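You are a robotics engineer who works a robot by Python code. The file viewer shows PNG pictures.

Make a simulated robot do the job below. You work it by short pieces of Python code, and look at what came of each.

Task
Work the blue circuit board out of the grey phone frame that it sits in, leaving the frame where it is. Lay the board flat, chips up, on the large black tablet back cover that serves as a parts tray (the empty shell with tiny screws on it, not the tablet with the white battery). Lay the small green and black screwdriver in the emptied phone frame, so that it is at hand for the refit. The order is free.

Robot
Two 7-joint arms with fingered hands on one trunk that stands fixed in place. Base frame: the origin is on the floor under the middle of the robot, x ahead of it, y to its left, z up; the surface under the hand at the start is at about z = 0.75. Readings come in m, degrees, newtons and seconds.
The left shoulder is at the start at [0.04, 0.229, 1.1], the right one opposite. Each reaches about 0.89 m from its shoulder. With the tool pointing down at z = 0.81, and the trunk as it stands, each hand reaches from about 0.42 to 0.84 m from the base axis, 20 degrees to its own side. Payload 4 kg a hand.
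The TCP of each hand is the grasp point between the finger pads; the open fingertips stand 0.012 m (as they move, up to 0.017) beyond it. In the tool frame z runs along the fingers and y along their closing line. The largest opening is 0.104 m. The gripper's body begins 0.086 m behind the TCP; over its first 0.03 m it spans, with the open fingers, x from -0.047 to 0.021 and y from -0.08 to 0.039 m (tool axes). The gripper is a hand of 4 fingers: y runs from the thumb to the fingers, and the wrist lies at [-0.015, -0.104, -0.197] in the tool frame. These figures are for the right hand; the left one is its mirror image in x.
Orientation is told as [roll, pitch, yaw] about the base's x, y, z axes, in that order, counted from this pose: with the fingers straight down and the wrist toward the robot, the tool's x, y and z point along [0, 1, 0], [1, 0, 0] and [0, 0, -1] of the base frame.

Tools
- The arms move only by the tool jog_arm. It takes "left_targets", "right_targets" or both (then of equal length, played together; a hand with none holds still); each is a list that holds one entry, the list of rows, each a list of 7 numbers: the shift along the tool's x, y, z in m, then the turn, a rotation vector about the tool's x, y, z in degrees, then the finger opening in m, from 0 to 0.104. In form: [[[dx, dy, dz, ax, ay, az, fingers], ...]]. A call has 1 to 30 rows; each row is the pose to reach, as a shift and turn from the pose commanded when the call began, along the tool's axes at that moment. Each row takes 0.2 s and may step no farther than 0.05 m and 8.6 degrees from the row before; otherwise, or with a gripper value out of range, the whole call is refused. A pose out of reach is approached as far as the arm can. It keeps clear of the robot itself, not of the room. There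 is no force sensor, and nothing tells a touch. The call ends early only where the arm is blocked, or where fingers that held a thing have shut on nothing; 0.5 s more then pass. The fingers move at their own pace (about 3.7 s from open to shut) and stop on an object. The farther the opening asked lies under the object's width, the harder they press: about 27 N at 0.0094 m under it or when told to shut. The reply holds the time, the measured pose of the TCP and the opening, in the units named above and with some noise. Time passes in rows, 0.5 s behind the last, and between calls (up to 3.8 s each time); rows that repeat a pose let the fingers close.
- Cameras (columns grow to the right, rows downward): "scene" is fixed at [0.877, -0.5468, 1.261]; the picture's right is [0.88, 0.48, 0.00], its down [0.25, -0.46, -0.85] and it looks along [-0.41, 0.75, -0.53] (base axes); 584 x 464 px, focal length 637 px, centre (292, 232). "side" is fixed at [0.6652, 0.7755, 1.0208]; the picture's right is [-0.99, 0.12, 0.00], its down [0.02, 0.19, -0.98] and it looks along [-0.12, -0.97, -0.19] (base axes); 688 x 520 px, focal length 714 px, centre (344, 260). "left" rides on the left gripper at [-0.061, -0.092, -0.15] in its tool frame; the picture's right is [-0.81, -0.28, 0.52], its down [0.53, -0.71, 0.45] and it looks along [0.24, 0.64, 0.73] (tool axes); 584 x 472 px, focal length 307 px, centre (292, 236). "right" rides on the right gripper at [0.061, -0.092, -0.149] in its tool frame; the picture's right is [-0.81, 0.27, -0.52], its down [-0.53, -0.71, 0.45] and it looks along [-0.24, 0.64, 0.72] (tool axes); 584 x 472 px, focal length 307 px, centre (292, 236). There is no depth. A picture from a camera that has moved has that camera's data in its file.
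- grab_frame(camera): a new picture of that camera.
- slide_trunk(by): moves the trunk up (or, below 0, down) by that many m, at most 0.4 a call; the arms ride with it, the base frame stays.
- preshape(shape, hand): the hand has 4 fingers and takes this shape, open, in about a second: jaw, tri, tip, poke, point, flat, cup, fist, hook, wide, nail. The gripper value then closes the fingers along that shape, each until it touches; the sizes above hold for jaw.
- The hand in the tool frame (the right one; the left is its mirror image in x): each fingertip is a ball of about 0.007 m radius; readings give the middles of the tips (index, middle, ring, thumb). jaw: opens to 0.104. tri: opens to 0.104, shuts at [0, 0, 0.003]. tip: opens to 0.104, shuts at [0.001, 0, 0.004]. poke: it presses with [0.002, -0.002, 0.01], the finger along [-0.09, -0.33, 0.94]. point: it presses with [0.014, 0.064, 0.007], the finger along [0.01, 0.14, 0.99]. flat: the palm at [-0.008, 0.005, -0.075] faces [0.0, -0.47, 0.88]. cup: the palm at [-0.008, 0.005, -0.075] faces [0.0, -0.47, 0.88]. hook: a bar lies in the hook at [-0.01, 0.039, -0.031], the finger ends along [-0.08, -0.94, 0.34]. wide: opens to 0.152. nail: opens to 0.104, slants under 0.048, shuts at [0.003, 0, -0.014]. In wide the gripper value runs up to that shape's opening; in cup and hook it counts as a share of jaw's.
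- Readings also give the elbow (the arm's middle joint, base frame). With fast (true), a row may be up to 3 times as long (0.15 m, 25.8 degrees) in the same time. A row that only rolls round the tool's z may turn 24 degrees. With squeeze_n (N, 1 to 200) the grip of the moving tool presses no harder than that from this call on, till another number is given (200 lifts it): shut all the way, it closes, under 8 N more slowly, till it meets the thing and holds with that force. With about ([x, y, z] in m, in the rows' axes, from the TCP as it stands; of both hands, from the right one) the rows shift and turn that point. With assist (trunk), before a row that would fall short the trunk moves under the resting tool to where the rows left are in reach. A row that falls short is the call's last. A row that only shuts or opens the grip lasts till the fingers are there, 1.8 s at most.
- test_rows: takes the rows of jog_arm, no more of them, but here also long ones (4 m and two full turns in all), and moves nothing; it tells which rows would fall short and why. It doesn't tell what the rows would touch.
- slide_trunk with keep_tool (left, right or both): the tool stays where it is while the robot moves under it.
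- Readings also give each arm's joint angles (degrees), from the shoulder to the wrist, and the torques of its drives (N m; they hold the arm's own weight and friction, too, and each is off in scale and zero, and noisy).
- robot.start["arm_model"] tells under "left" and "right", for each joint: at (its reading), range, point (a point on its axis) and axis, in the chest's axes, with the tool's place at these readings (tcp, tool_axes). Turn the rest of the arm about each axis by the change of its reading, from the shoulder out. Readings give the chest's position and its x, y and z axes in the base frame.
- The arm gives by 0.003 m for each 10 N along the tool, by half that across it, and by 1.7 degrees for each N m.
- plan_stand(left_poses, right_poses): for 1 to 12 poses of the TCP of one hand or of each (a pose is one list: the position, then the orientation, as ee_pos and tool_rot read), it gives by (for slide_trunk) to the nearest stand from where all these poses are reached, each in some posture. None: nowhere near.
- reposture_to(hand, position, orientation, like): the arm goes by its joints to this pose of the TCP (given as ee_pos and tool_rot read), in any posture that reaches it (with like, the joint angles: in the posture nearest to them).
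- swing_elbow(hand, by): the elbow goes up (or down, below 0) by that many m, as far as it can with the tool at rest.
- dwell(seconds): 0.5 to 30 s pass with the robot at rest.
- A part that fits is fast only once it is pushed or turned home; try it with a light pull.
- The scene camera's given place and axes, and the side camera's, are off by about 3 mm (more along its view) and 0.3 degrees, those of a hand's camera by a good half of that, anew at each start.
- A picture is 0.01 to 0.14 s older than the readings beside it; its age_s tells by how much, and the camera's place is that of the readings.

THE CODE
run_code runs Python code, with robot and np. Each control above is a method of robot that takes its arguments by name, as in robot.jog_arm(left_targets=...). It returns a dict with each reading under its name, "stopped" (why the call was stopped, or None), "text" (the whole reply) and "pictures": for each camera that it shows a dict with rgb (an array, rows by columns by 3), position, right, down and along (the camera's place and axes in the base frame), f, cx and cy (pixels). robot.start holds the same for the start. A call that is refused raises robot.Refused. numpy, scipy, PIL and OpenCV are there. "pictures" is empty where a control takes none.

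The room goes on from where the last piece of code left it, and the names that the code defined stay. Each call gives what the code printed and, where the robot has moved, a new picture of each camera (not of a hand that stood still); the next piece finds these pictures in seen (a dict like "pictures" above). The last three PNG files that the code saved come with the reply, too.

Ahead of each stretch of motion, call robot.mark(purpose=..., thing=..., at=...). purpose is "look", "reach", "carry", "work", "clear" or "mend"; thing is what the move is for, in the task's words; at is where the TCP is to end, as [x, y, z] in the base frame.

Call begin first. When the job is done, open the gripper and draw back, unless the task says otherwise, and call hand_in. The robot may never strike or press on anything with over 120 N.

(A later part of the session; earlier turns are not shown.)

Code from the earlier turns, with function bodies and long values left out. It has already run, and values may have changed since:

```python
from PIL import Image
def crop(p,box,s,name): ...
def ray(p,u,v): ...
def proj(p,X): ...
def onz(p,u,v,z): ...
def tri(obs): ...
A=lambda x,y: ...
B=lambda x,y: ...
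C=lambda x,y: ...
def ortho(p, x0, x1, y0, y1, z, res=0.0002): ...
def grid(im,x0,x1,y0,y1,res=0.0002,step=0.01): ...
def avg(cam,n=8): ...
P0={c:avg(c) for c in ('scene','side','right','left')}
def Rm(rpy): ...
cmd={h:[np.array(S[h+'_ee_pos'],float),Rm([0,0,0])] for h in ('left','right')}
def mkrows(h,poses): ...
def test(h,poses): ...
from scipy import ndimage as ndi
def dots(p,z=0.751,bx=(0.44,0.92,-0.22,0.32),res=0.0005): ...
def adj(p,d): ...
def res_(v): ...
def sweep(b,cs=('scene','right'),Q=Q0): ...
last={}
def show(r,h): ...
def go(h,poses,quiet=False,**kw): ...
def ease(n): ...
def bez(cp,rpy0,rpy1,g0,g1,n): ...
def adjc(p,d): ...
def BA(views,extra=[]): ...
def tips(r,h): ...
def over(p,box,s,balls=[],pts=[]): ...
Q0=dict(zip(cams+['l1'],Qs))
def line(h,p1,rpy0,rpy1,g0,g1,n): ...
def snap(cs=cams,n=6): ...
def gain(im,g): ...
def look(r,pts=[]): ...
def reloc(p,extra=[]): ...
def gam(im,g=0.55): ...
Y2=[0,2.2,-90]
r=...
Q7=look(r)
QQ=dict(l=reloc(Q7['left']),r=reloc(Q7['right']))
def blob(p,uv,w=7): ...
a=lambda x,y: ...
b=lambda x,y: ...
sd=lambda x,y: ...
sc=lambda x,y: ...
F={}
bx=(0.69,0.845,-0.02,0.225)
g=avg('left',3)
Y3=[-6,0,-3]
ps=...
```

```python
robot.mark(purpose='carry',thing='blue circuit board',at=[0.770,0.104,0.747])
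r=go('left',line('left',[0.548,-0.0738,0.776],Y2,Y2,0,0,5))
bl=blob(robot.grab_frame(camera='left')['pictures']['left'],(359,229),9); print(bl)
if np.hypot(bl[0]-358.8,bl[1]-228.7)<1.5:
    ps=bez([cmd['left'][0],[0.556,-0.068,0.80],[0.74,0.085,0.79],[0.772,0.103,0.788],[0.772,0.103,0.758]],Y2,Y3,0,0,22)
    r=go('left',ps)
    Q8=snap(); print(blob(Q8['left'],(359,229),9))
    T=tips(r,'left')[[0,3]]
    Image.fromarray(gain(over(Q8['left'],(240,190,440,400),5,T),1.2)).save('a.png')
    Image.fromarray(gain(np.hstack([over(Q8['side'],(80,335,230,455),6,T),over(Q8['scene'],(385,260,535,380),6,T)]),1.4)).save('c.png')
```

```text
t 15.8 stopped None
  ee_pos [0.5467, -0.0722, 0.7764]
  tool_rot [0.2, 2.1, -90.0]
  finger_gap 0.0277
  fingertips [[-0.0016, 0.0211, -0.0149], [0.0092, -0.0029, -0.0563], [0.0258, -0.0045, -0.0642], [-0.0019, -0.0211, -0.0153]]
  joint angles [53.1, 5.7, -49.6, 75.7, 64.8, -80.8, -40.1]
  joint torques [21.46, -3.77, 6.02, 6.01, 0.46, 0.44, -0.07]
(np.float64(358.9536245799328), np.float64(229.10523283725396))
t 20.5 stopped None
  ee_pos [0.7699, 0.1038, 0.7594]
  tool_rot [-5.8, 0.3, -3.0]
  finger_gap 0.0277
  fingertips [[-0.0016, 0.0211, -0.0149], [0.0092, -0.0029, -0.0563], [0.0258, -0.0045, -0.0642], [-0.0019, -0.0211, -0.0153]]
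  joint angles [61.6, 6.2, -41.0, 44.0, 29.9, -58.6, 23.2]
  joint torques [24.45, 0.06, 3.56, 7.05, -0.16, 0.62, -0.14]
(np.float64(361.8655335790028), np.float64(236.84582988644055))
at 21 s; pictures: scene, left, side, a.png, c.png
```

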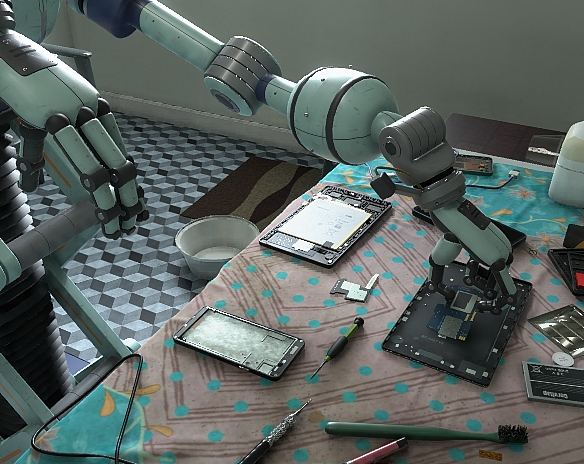

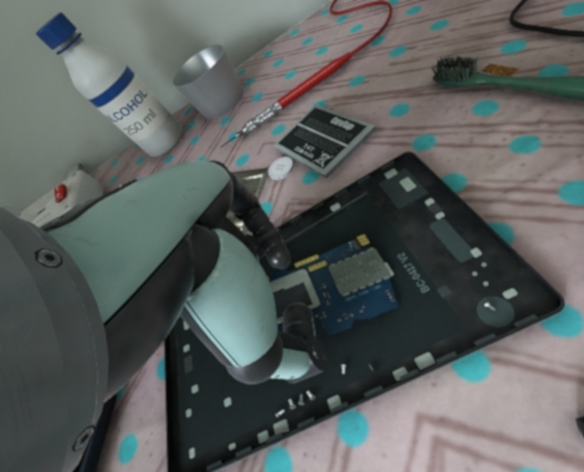

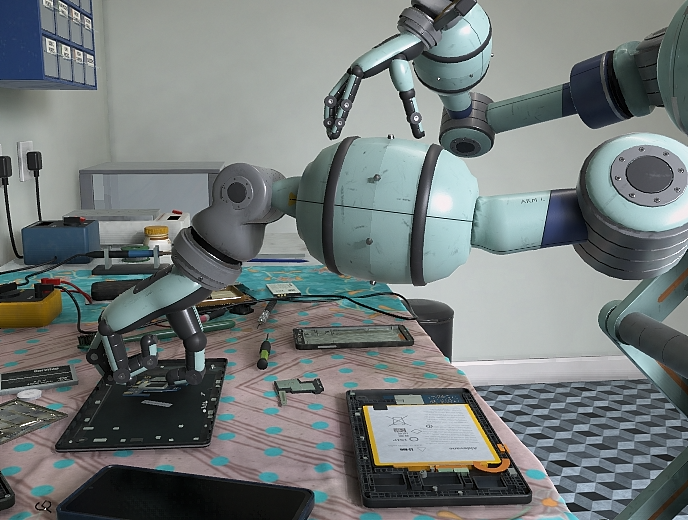

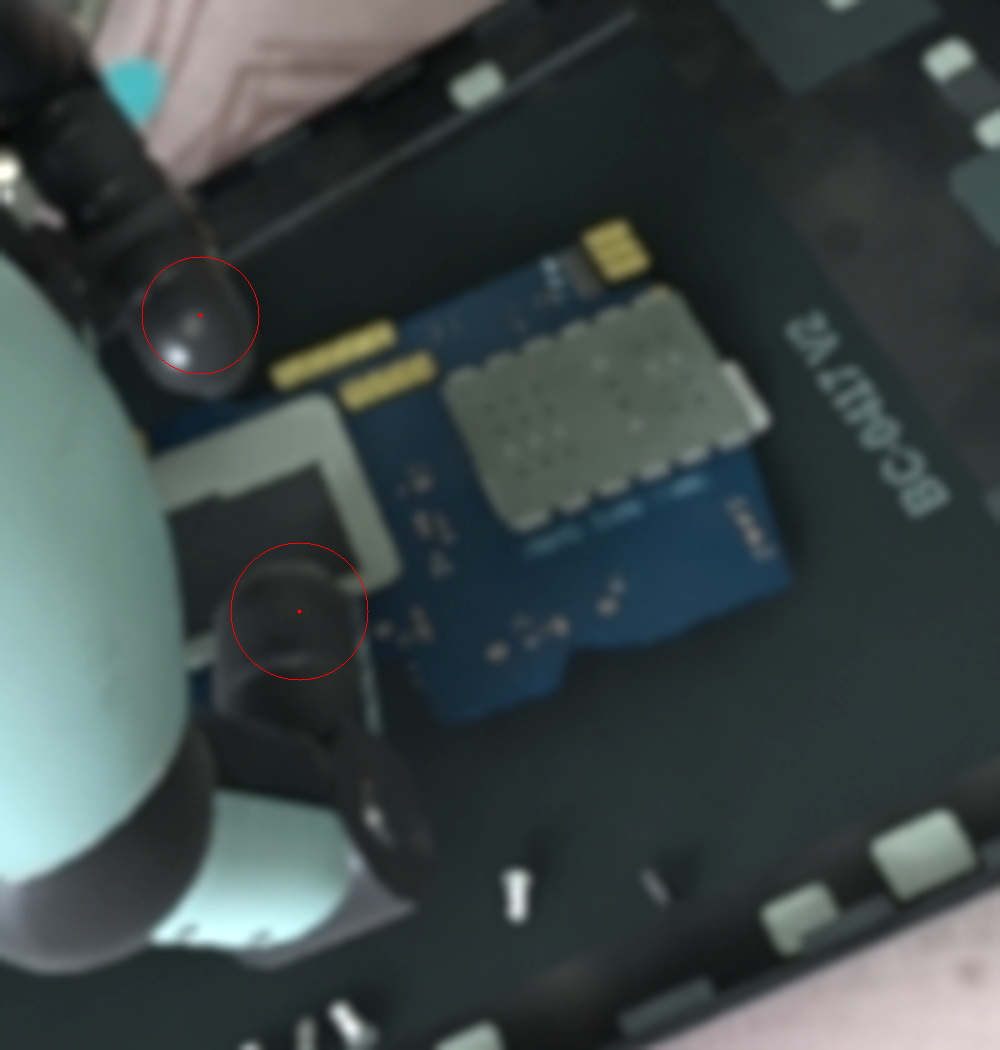

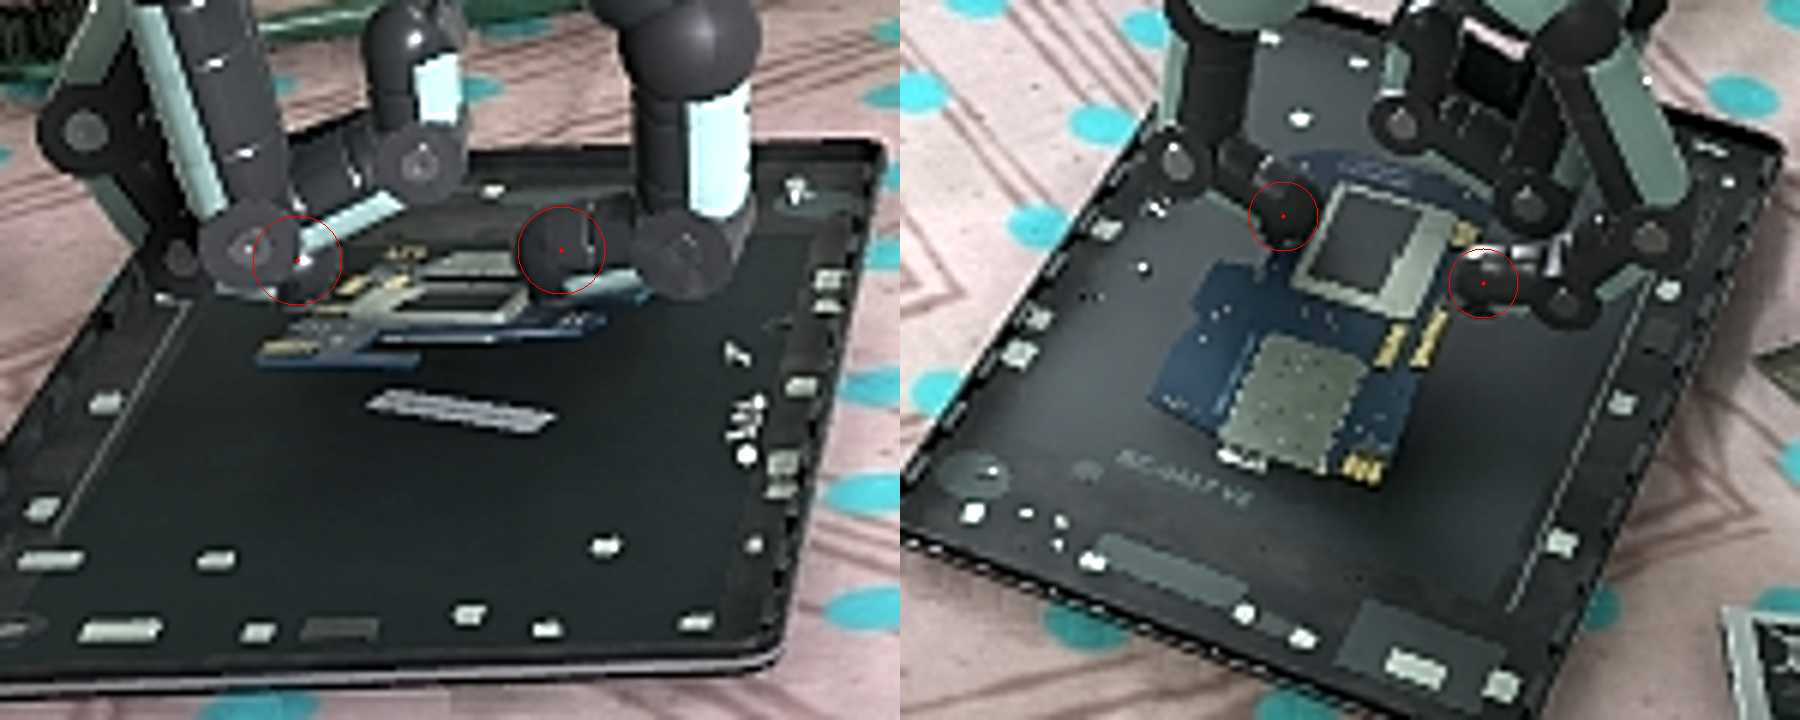

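```python
L8=reloc(Q8['left'])
a=lambda x,y:(L8,240+x/5-.5,190+y/5-.5)
sd=lambda x,y:(Q8['side'],80+x/6-.5,335+y/6-.5); sc=lambda x,y:(Q8['scene'],385+(x-900)/6-.5,260+y/6-.5)
F={}
for n,o in dict(gold2=[a(616,251),sc(1362,468),sd(406,252)],goldA=[a(334,356),sc(1429,340)],goldB=[a(387,382),sc(1391,345)],cornerL=[a(792,581),sc(1146,400)],chipc=[a(316,464),sc(1371,283)]).items():
    X,e=tri(o);F[n]=X;print(n,X,e)
drop=F['chipc'][2]-(0.7575-0.0007); print('drop',drop)
if .005<drop<.012:
    p=cmd['left'][0]+[0.002,0,-drop-.0012]
    Y4=[-4,0,-3]
    r=go('left',line('left',p,Y3,Y4,0,0,6))
    Q9=snap(); T=tips(r,'left')[[0,3]]
    Image.fromarray(gain(over(Q9['left'],(240,190,440,400),5,T),1.2)).save('a.png')
    Image.fromarray(gain(np.hstack([over(Q9['side'],(80,335,230,455),6,T),over(Q9['scene'],(385,260,535,380),6,T)]),1.4)).save('c.png')
```

```text
reloc 8 [-0.0005 -0.0001  0.0012  0.0065 -0.0021  0.0008] 0.7478820706966113
gold2 [0.7814 0.0554 0.7577] [array([-0.1, -0.2]), array([-0.1, -0. ]), array([0. , 0.1])]
goldA [0.7842 0.0915 0.765 ] [array([-0., -0.]), array([-0.,  0.])]
goldB [0.7776 0.0872 0.7641] [array([-0.2, -0.1]), array([-0.1,  0.1])]
cornerL [0.7365 0.0593 0.7542] [array([-0.1, -0. ]), array([-0.,  0.])]
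chipc [0.7695 0.0983 0.7692] [array([-0.5, -0.2]), array([-0.2,  0.1])]
drop 0.012403929101455935
at 21 s; pictures: none, as the robot has not moved
```

```python
p=cmd['left'][0]+[0.0,0.001,-0.0108]
r=go('left',line('left',p,Y3,Y3,0,0,6))
Q9=snap(); T=tips(r,'left')[[0,3]]
Image.fromarray(gain(over(Q9['left'],(240,190,440,400),5,T),1.2)).save('a.png')
Image.fromarray(gain(np.hstack([over(Q9['side'],(80,335,230,455),6,T),over(Q9['scene'],(385,260,535,380),6,T)]),1.4)).save('c.png')
QQ=dict(l=reloc(Q9['left']),s=Q9['scene'])
for n,b_ in dict(gold2=(.774,.79,.048,.062),gold=(.773,.789,.078,.1),shield=(.75,.776,.05,.085),chip=(.76,.778,.09,.106),cornerL=(.732,.746,.055,.09)).items(): print(n,sweep(b_,('l','s'),QQ))
```

```text
t 21.9 stopped None
  ee_pos [0.7695, 0.105, 0.7475]
  tool_rot [-5.8, 0.3, -3.0]
  finger_gap 0.0276
  fingertips [[-0.0016, 0.0211, -0.0149], [0.0092, -0.0029, -0.0563], [0.0258, -0.0045, -0.0642], [-0.0019, -0.0211, -0.0153]]
  joint angles [61.2, 5.8, -41.0, 42.2, 29.9, -56.8, 22.5]
  joint torques [24.6, 0.01, 3.5, 6.93, -0.22, 0.59, -0.17]
reloc 8 [ 0.0006 -0.0007  0.0007  0.0048 -0.0019 -0.0007] 0.6817482209266598
gold2 (np.float64(0.7575), np.float64(0.73))
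gold (np.float64(0.7575), np.float64(0.86))
shield (np.float64(0.7572), np.float64(0.58))
chip (np.float64(0.757), np.float64(0.91))
cornerL (np.float64(0.755), np.float64(0.55))
at 22 s; pictures: scene, left, side, a.png, c.png
```

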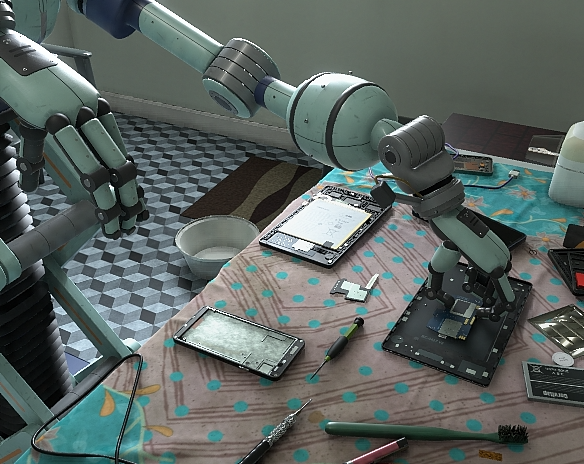

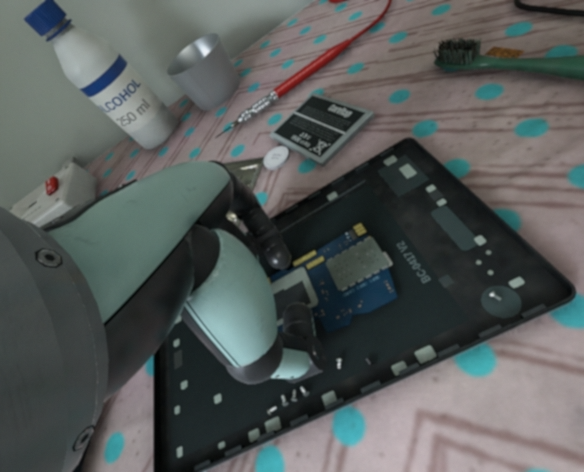

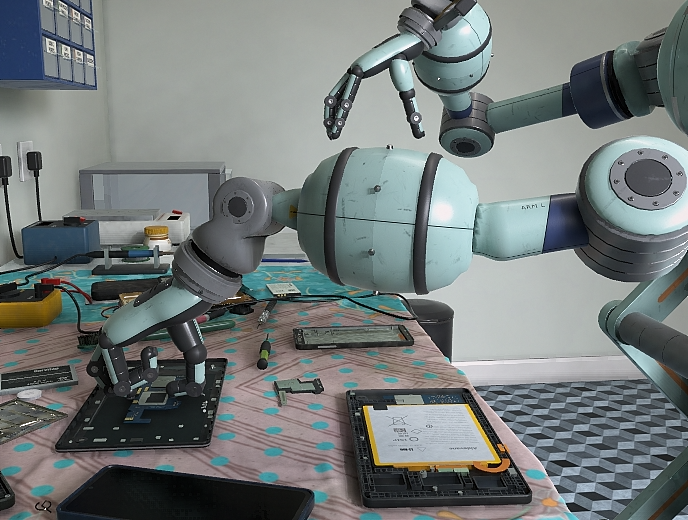

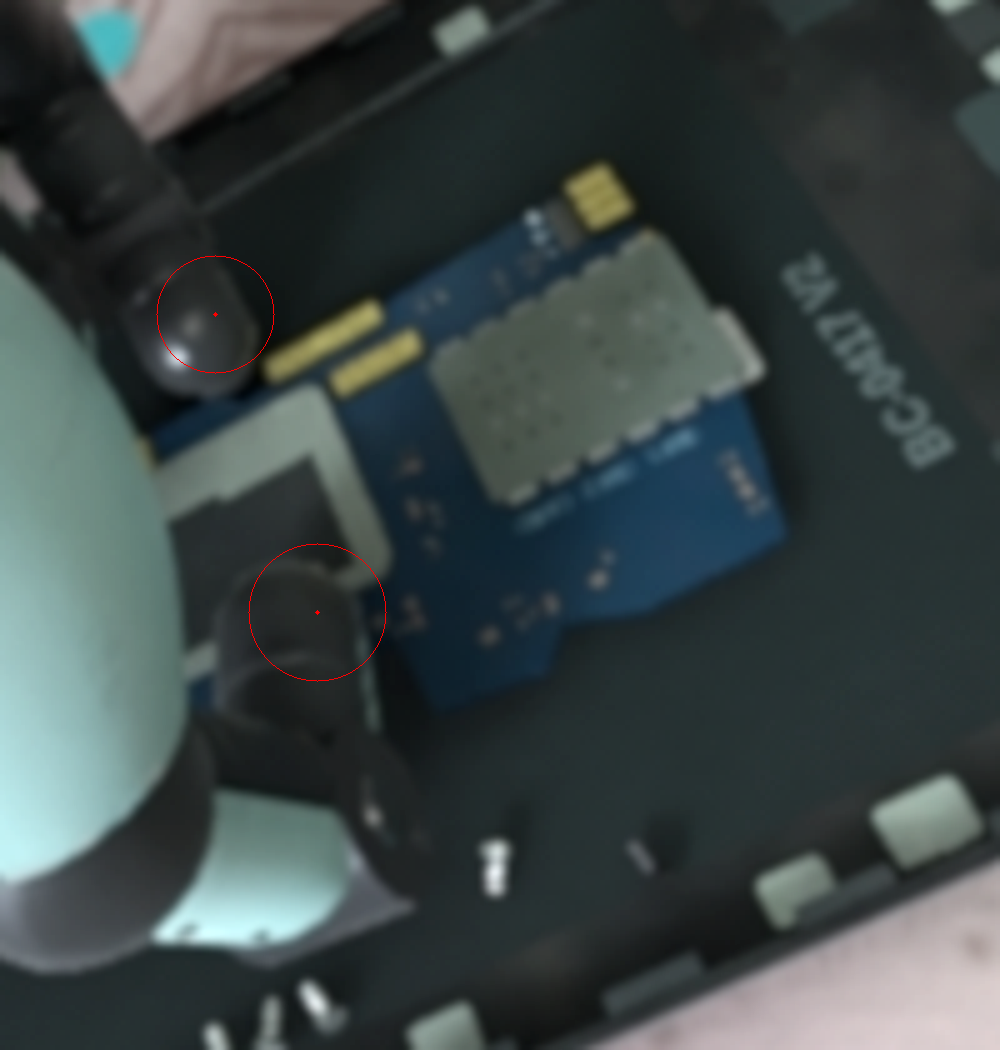

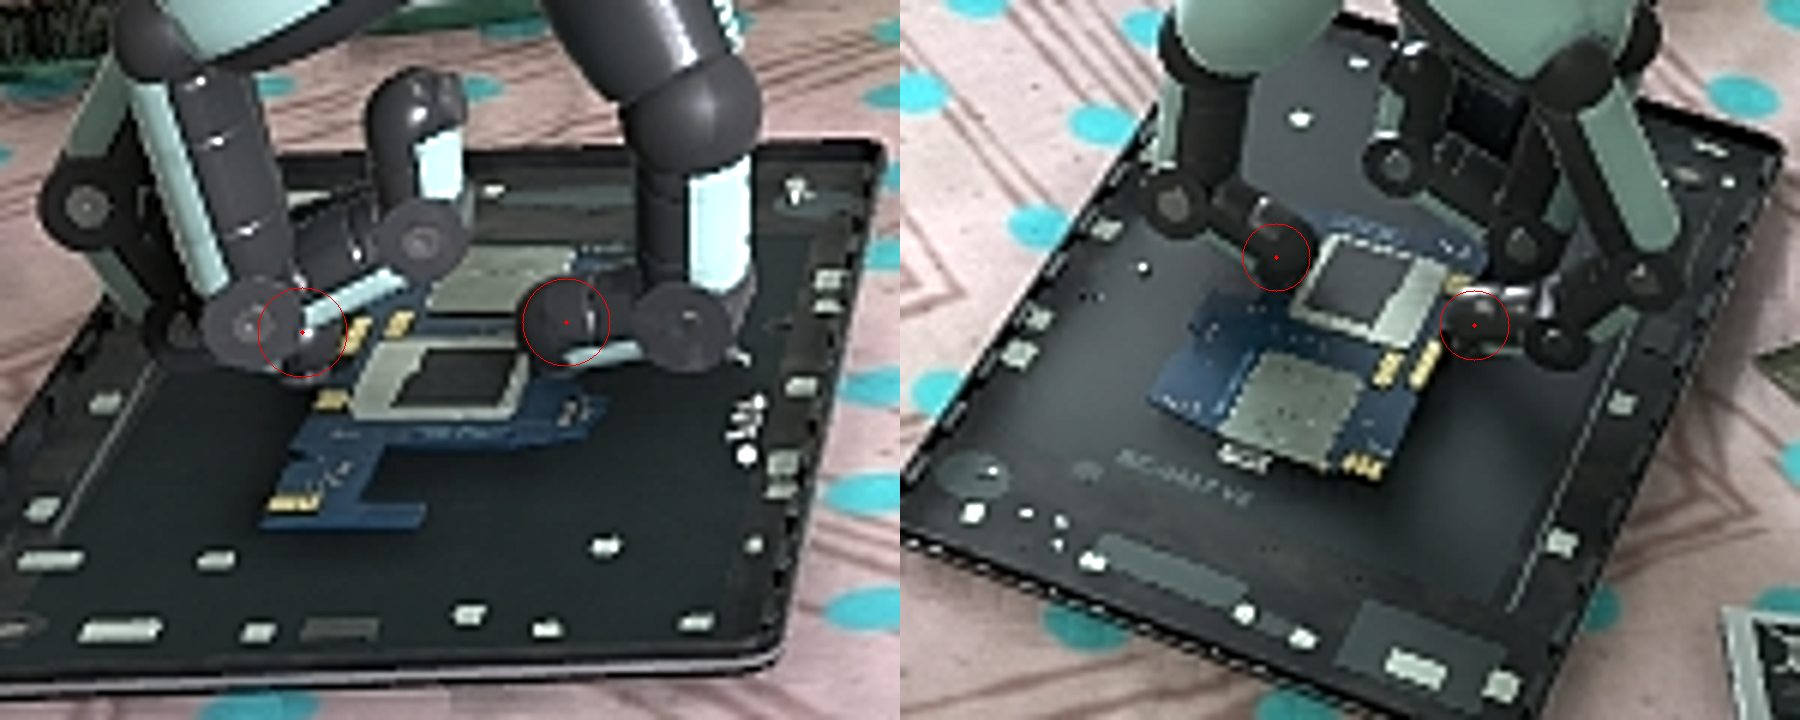

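```python
robot.mark(purpose='clear',thing='blue circuit board',at=[0.68,0.2,0.90])
p=cmd['left'][0].copy()
r=go('left',[(p,Y3,0.042)])
Y5=[0,0,-25]
ps=bez([p,p+[0,0,0.05],p+[-0.01,0.01,0.11],[0.68,0.2,0.90]],Y3,Y5,.042,.042,14)
ps=[(q,np.array(Y3)+(np.array(Y5)-Y3)*(lambda s:s*s*(3-2*s))(np.clip((i+1-3)/11,0,1)),g_) for i,(q,_,g_) in enumerate(ps)]
if r['left_finger_gap']>0.039:
    r=go('left',ps)
Q10=snap()
bx=(0.46,0.68,-0.125,0.045)
Image.fromarray(np.hstack([grid(ortho(Q10[c],*bx,0.7575),*bx) for c in ('right','scene')])).save('a.png')
Image.fromarray(gain(np.hstack([over(Q10['side'],(80,335,230,455),6),over(Q10['scene'],(385,260,535,380),6)]),1.4)).save('c.png')
```

```text
t 23.4 stopped None
  ee_pos [0.7695, 0.1053, 0.7476]
  tool_rot [-5.8, 0.3, -2.9]
  finger_gap 0.043
  fingertips [[-0.0009, 0.028, -0.0137], [0.0091, -0.0035, -0.0483], [0.0244, -0.007, -0.0558], [-0.0013, -0.0283, -0.015]]
  joint angles [61.2, 5.8, -41.0, 42.2, 29.9, -56.8, 22.4]
  joint torques [25.05, -1.4, 4.06, 6.74, -0.11, 0.65, -0.25]
t 26.5 stopped None
  ee_pos [0.6778, 0.2, 0.9014]
  tool_rot [0.3, 0.2, -25.0]
  finger_gap 0.0429
  fingertips [[-0.0009, 0.028, -0.0137], [0.0089, -0.004, -0.0474], [0.0244, -0.007, -0.0558], [-0.0013, -0.0283, -0.015]]
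  joint angles [59.7, 29.2, -36.1, 83.0, 50.1, -82.4, 5.2]
  joint torques [21.7, 1.7, 6.72, 4.24, 0.08, 0.6, -0.13]
at 27 s; pictures: scene, left, side, a.png, c.png
```

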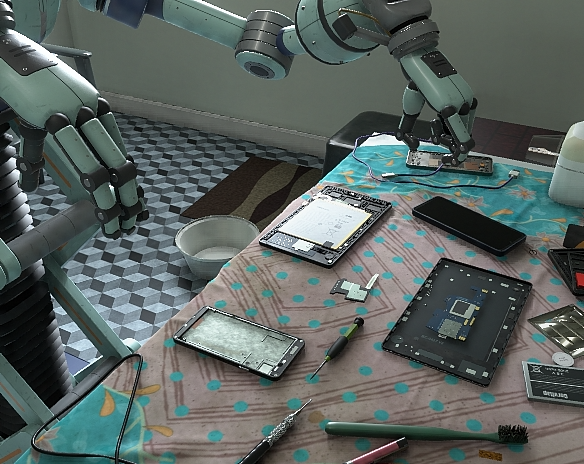

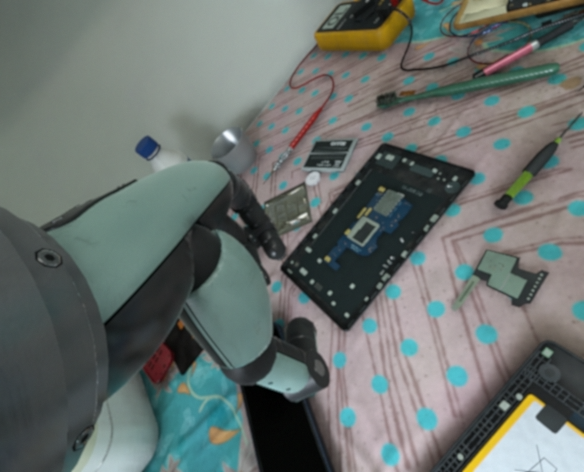

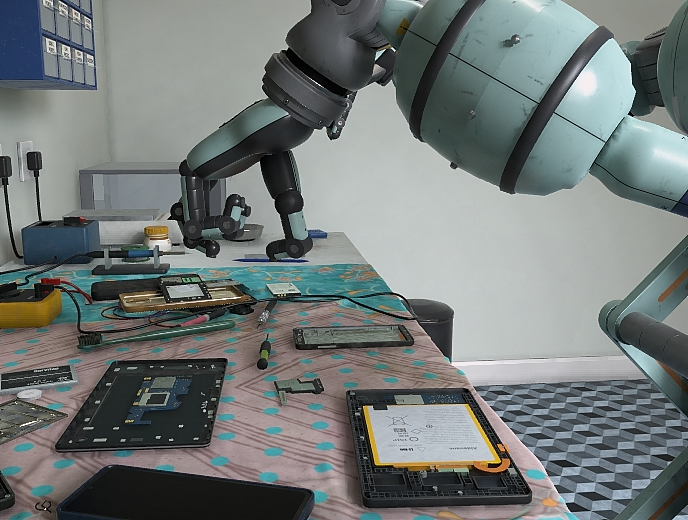

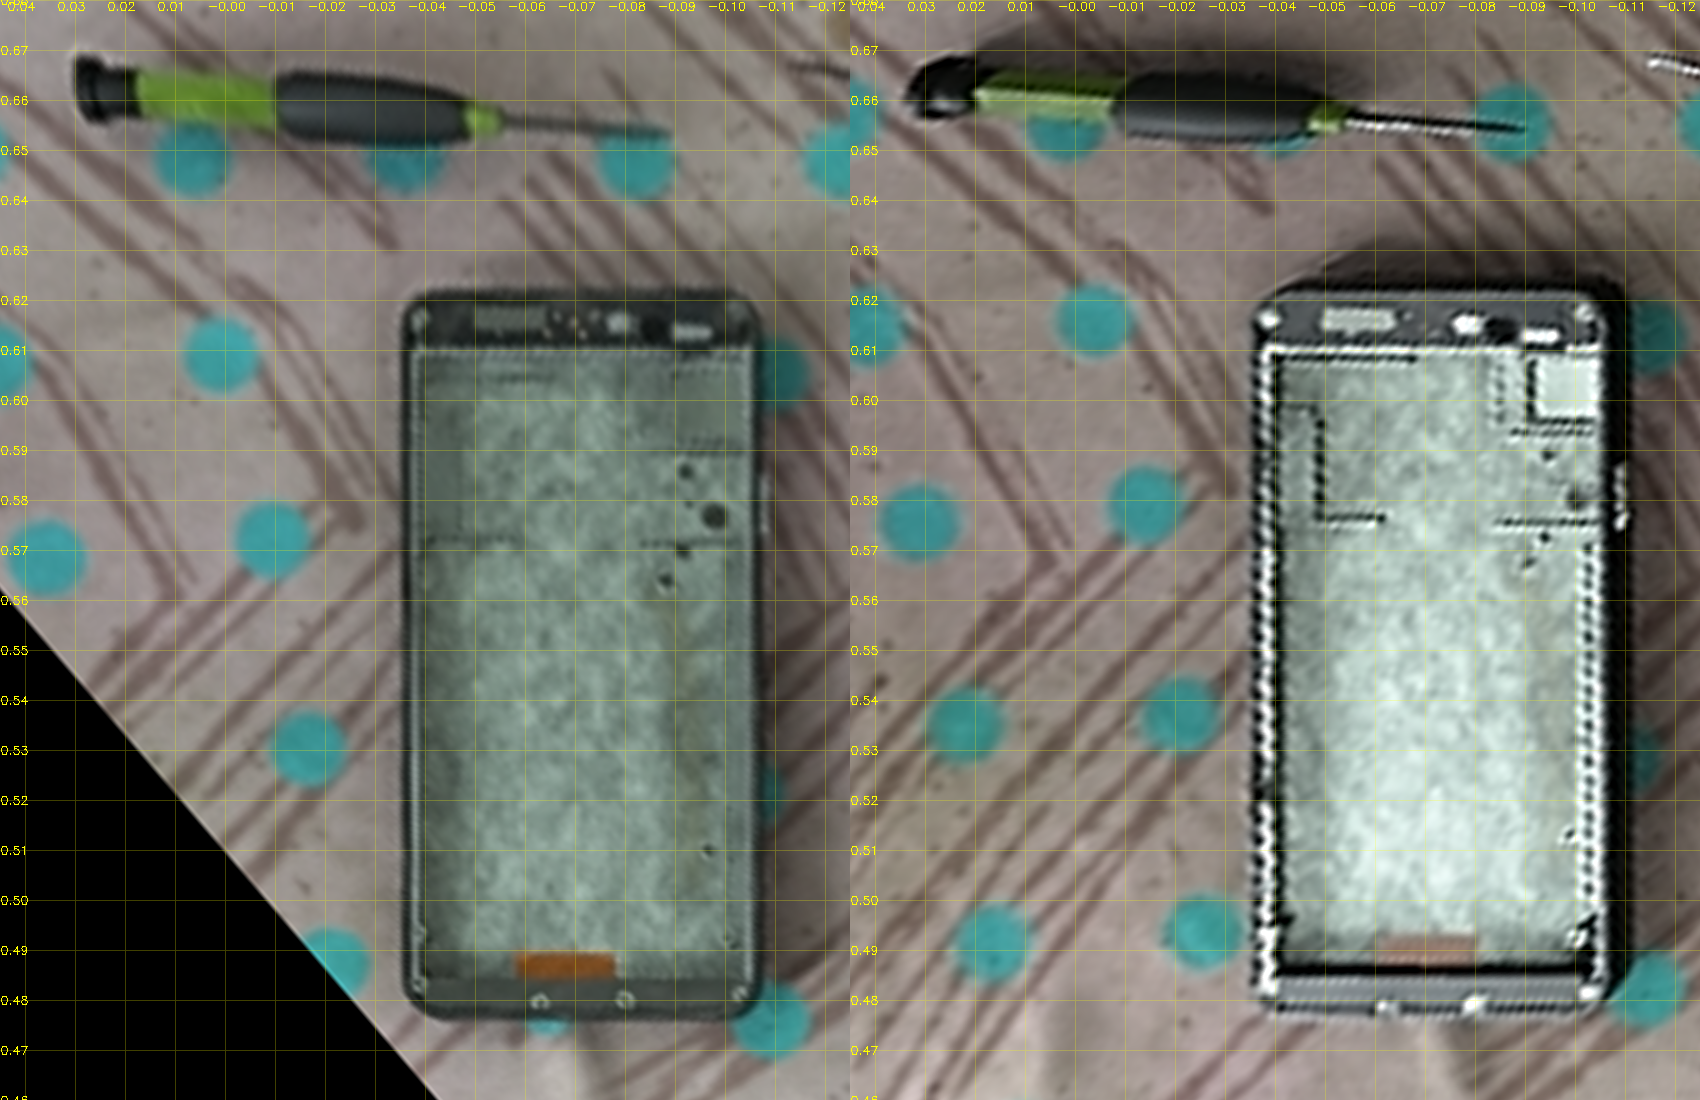

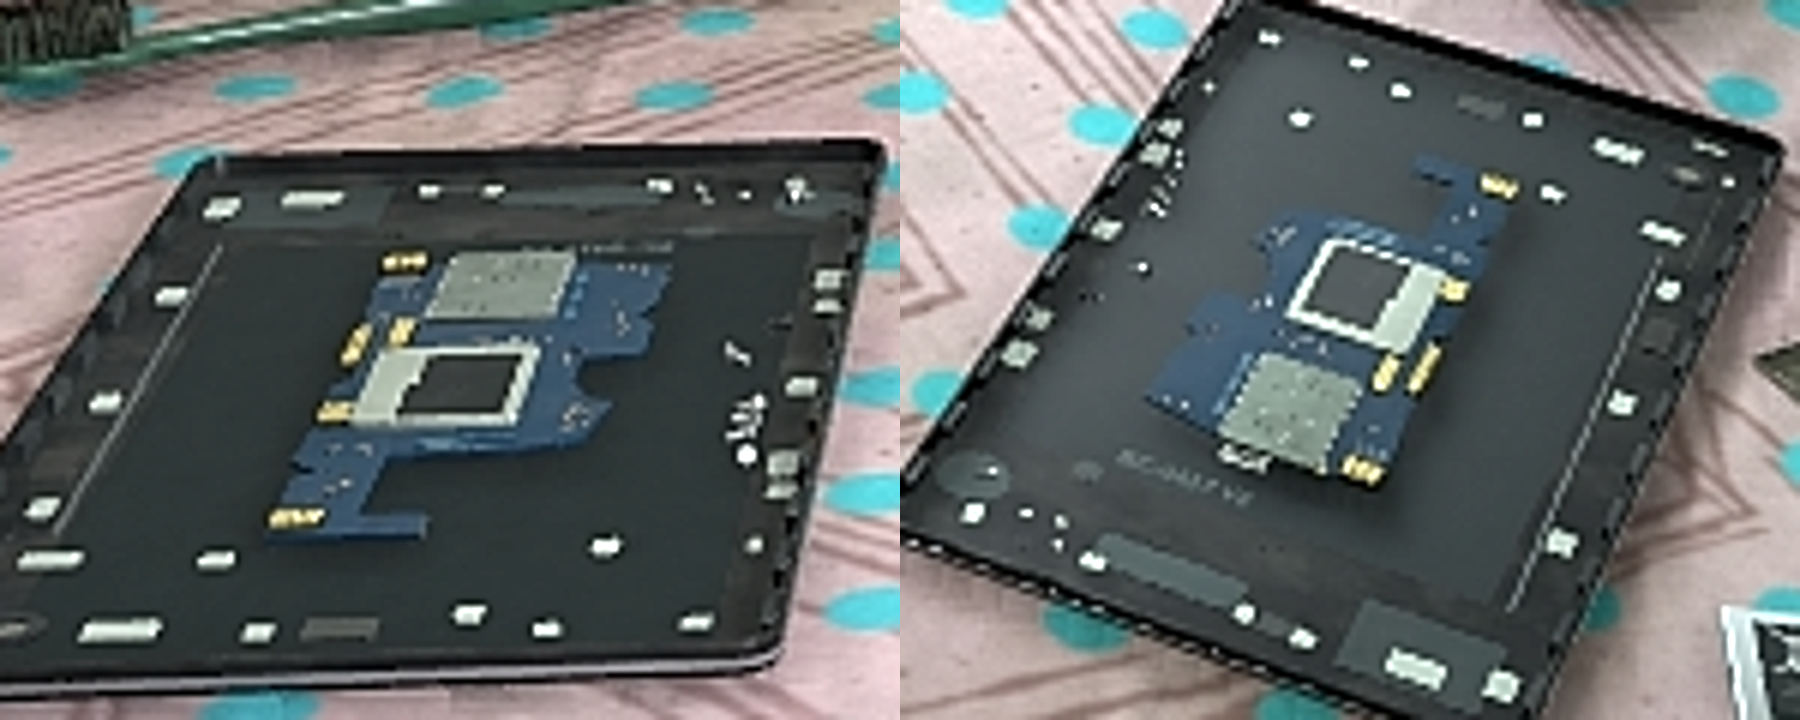

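```python
YR=[0,0,-4.3]
tgt=[0.6585,-0.020,0.785]
ps=bez([cmd['right'][0],[0.58,-0.12,0.96],[0.6585,-0.02,0.87],tgt],[0,0,0],YR,.034,.034,16)
robot.mark(purpose='reach',thing='green and black screwdriver',at=[0.6585,-0.020,0.762])
r=robot.preshape(shape='tri',hand='right')
r=go('right',ps)
def lookR(r,b1=(200,280,330,390),b2=(275,270,405,390)):
    Q=snap(); T=tips(r,'right'); print(T)
    Image.fromarray(gain(over(Q['right'],(170,200,380,400),5,T[[0,1,3]]),1.2)).save('a.png')
    b2=(b2[0],b2[1],b2[2],b2[1]+b1[3]-b1[1])
    Image.fromarray(gain(np.hstack([over(Q['side'],b1,6,T[[0,1,3]]),over(Q['scene'],b2,6,T[[0,1,3]])]),1.3)).save('c.png')
    return Q
Q11=lookR(r)
```

```text
t 31.8 stopped None
  ee_pos [0.6569, -0.0208, 0.7845]
  tool_rot [0.0, -0.1, -4.5]
  finger_gap 0.0334
  fingertips [[0.0092, 0.024, 0.0036], [-0.0094, 0.0232, 0.0036], [-0.025, -0.0068, -0.0546], [0.0007, -0.0266, 0.0026]]
  joint angles [62.7, 13.2, -67.3, 79.2, 27.1, -81.2, 62.6]
  joint torques [20.02, -2.05, 7.39, 3.36, -0.54, 0.03, -0.01]
[[ 0.6816 -0.0135  0.7809]
 [ 0.6793 -0.032   0.7809]
 [ 0.6481 -0.0452  0.8391]
 [ 0.6304 -0.018   0.7819]]
at 32 s; pictures: scene, right, side, a.png, c.png
```

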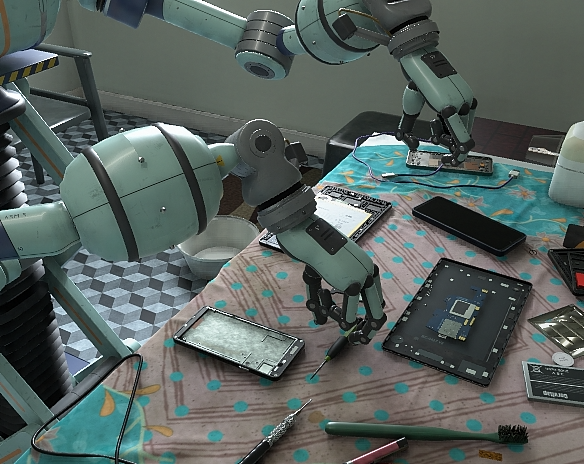

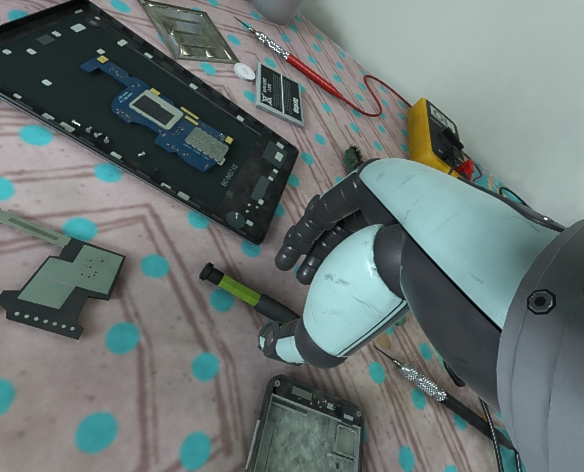

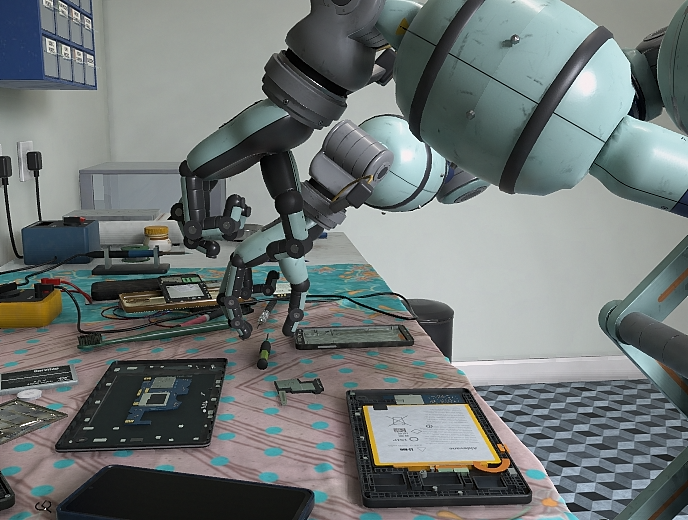

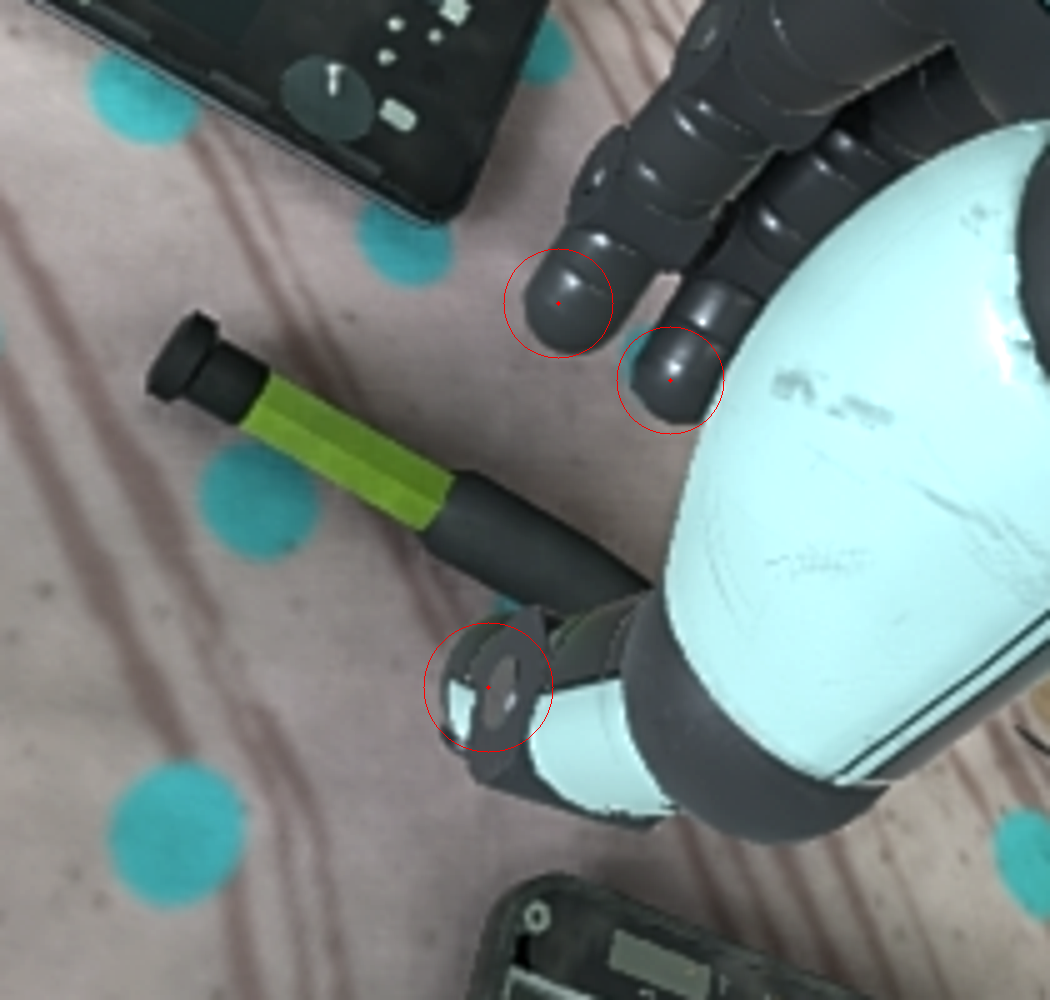

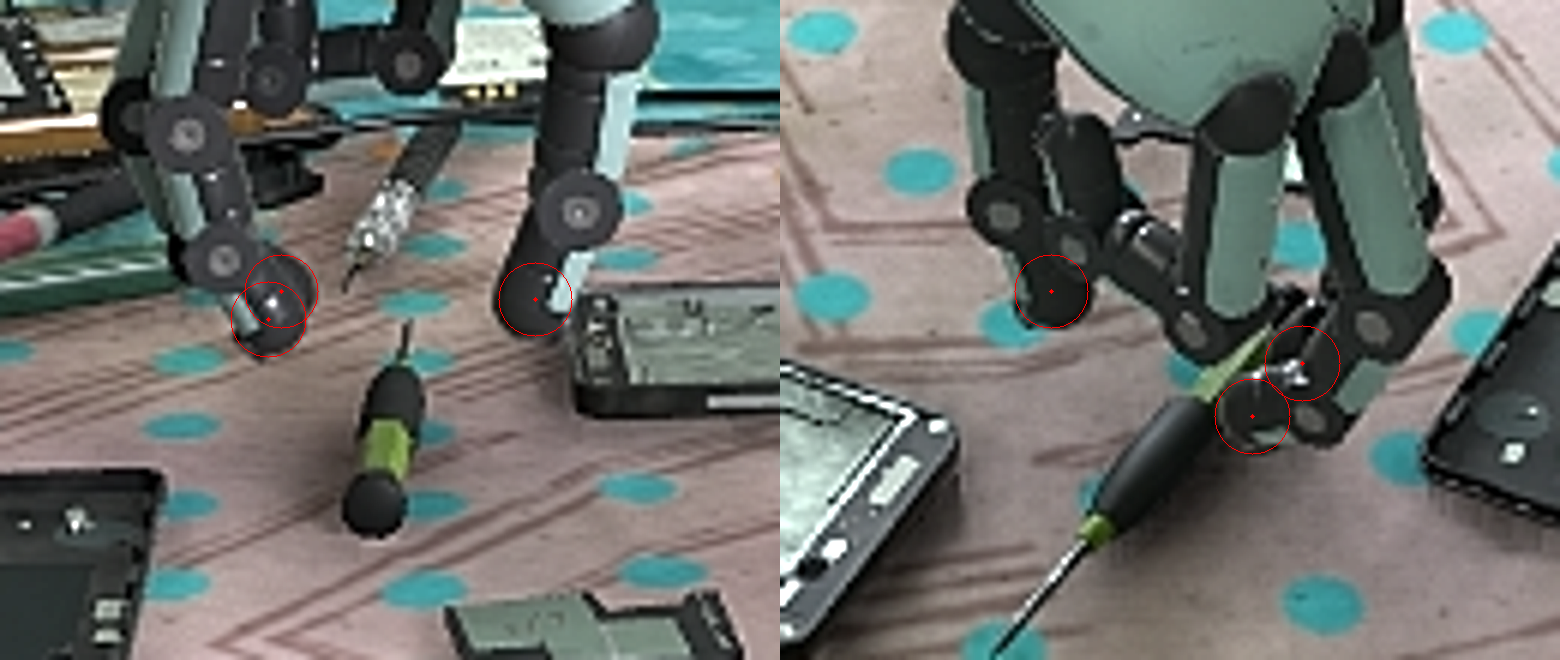

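```python
p=[0.6607,-0.022,0.7620]
r=go('right',bez([cmd['right'][0],[0.6607,-0.022,0.775],p],YR,YR,.028,.028,5))
r=go('right',[(p,YR,0.0)],squeeze_n=6)
Q12=lookR(r)
```

```text
t 33.0 stopped None
  ee_pos [0.659, -0.0246, 0.7625]
  tool_rot [0.0, -0.1, -4.5]
  finger_gap 0.0281
  fingertips [[0.0093, 0.0211, 0.0035], [-0.009, 0.0214, 0.0044], [-0.025, -0.0068, -0.0546], [0.0005, -0.0215, 0.0031]]
  joint angles [62.0, 13.4, -69.1, 77.3, 26.8, -78.1, 63.4]
  joint torques [19.67, -2.07, 7.12, 3.41, -0.65, 0.19, -0.02]
t 34.7 stopped None
  ee_pos [0.659, -0.0246, 0.763]
  tool_rot [0.0, -0.1, -4.5]
  finger_gap 0.0098
  fingertips [[0.0082, 0.0108, 0.0041], [-0.0094, 0.0111, 0.0042], [-0.0246, -0.0075, -0.0598], [-0.0004, -0.013, 0.0022]]
  joint angles [62.0, 13.4, -69.1, 77.3, 26.8, -78.1, 63.4]
  joint torques [19.62, -2.6, 6.89, 2.74, -0.46, -0.01, -0.09]
[[ 0.6704 -0.0173  0.7589]
 [ 0.6693 -0.0348  0.7588]
 [ 0.6495 -0.0485  0.8228]
 [ 0.646  -0.024   0.7608]]
at 35 s; pictures: scene, right, side, a.png, c.png
```

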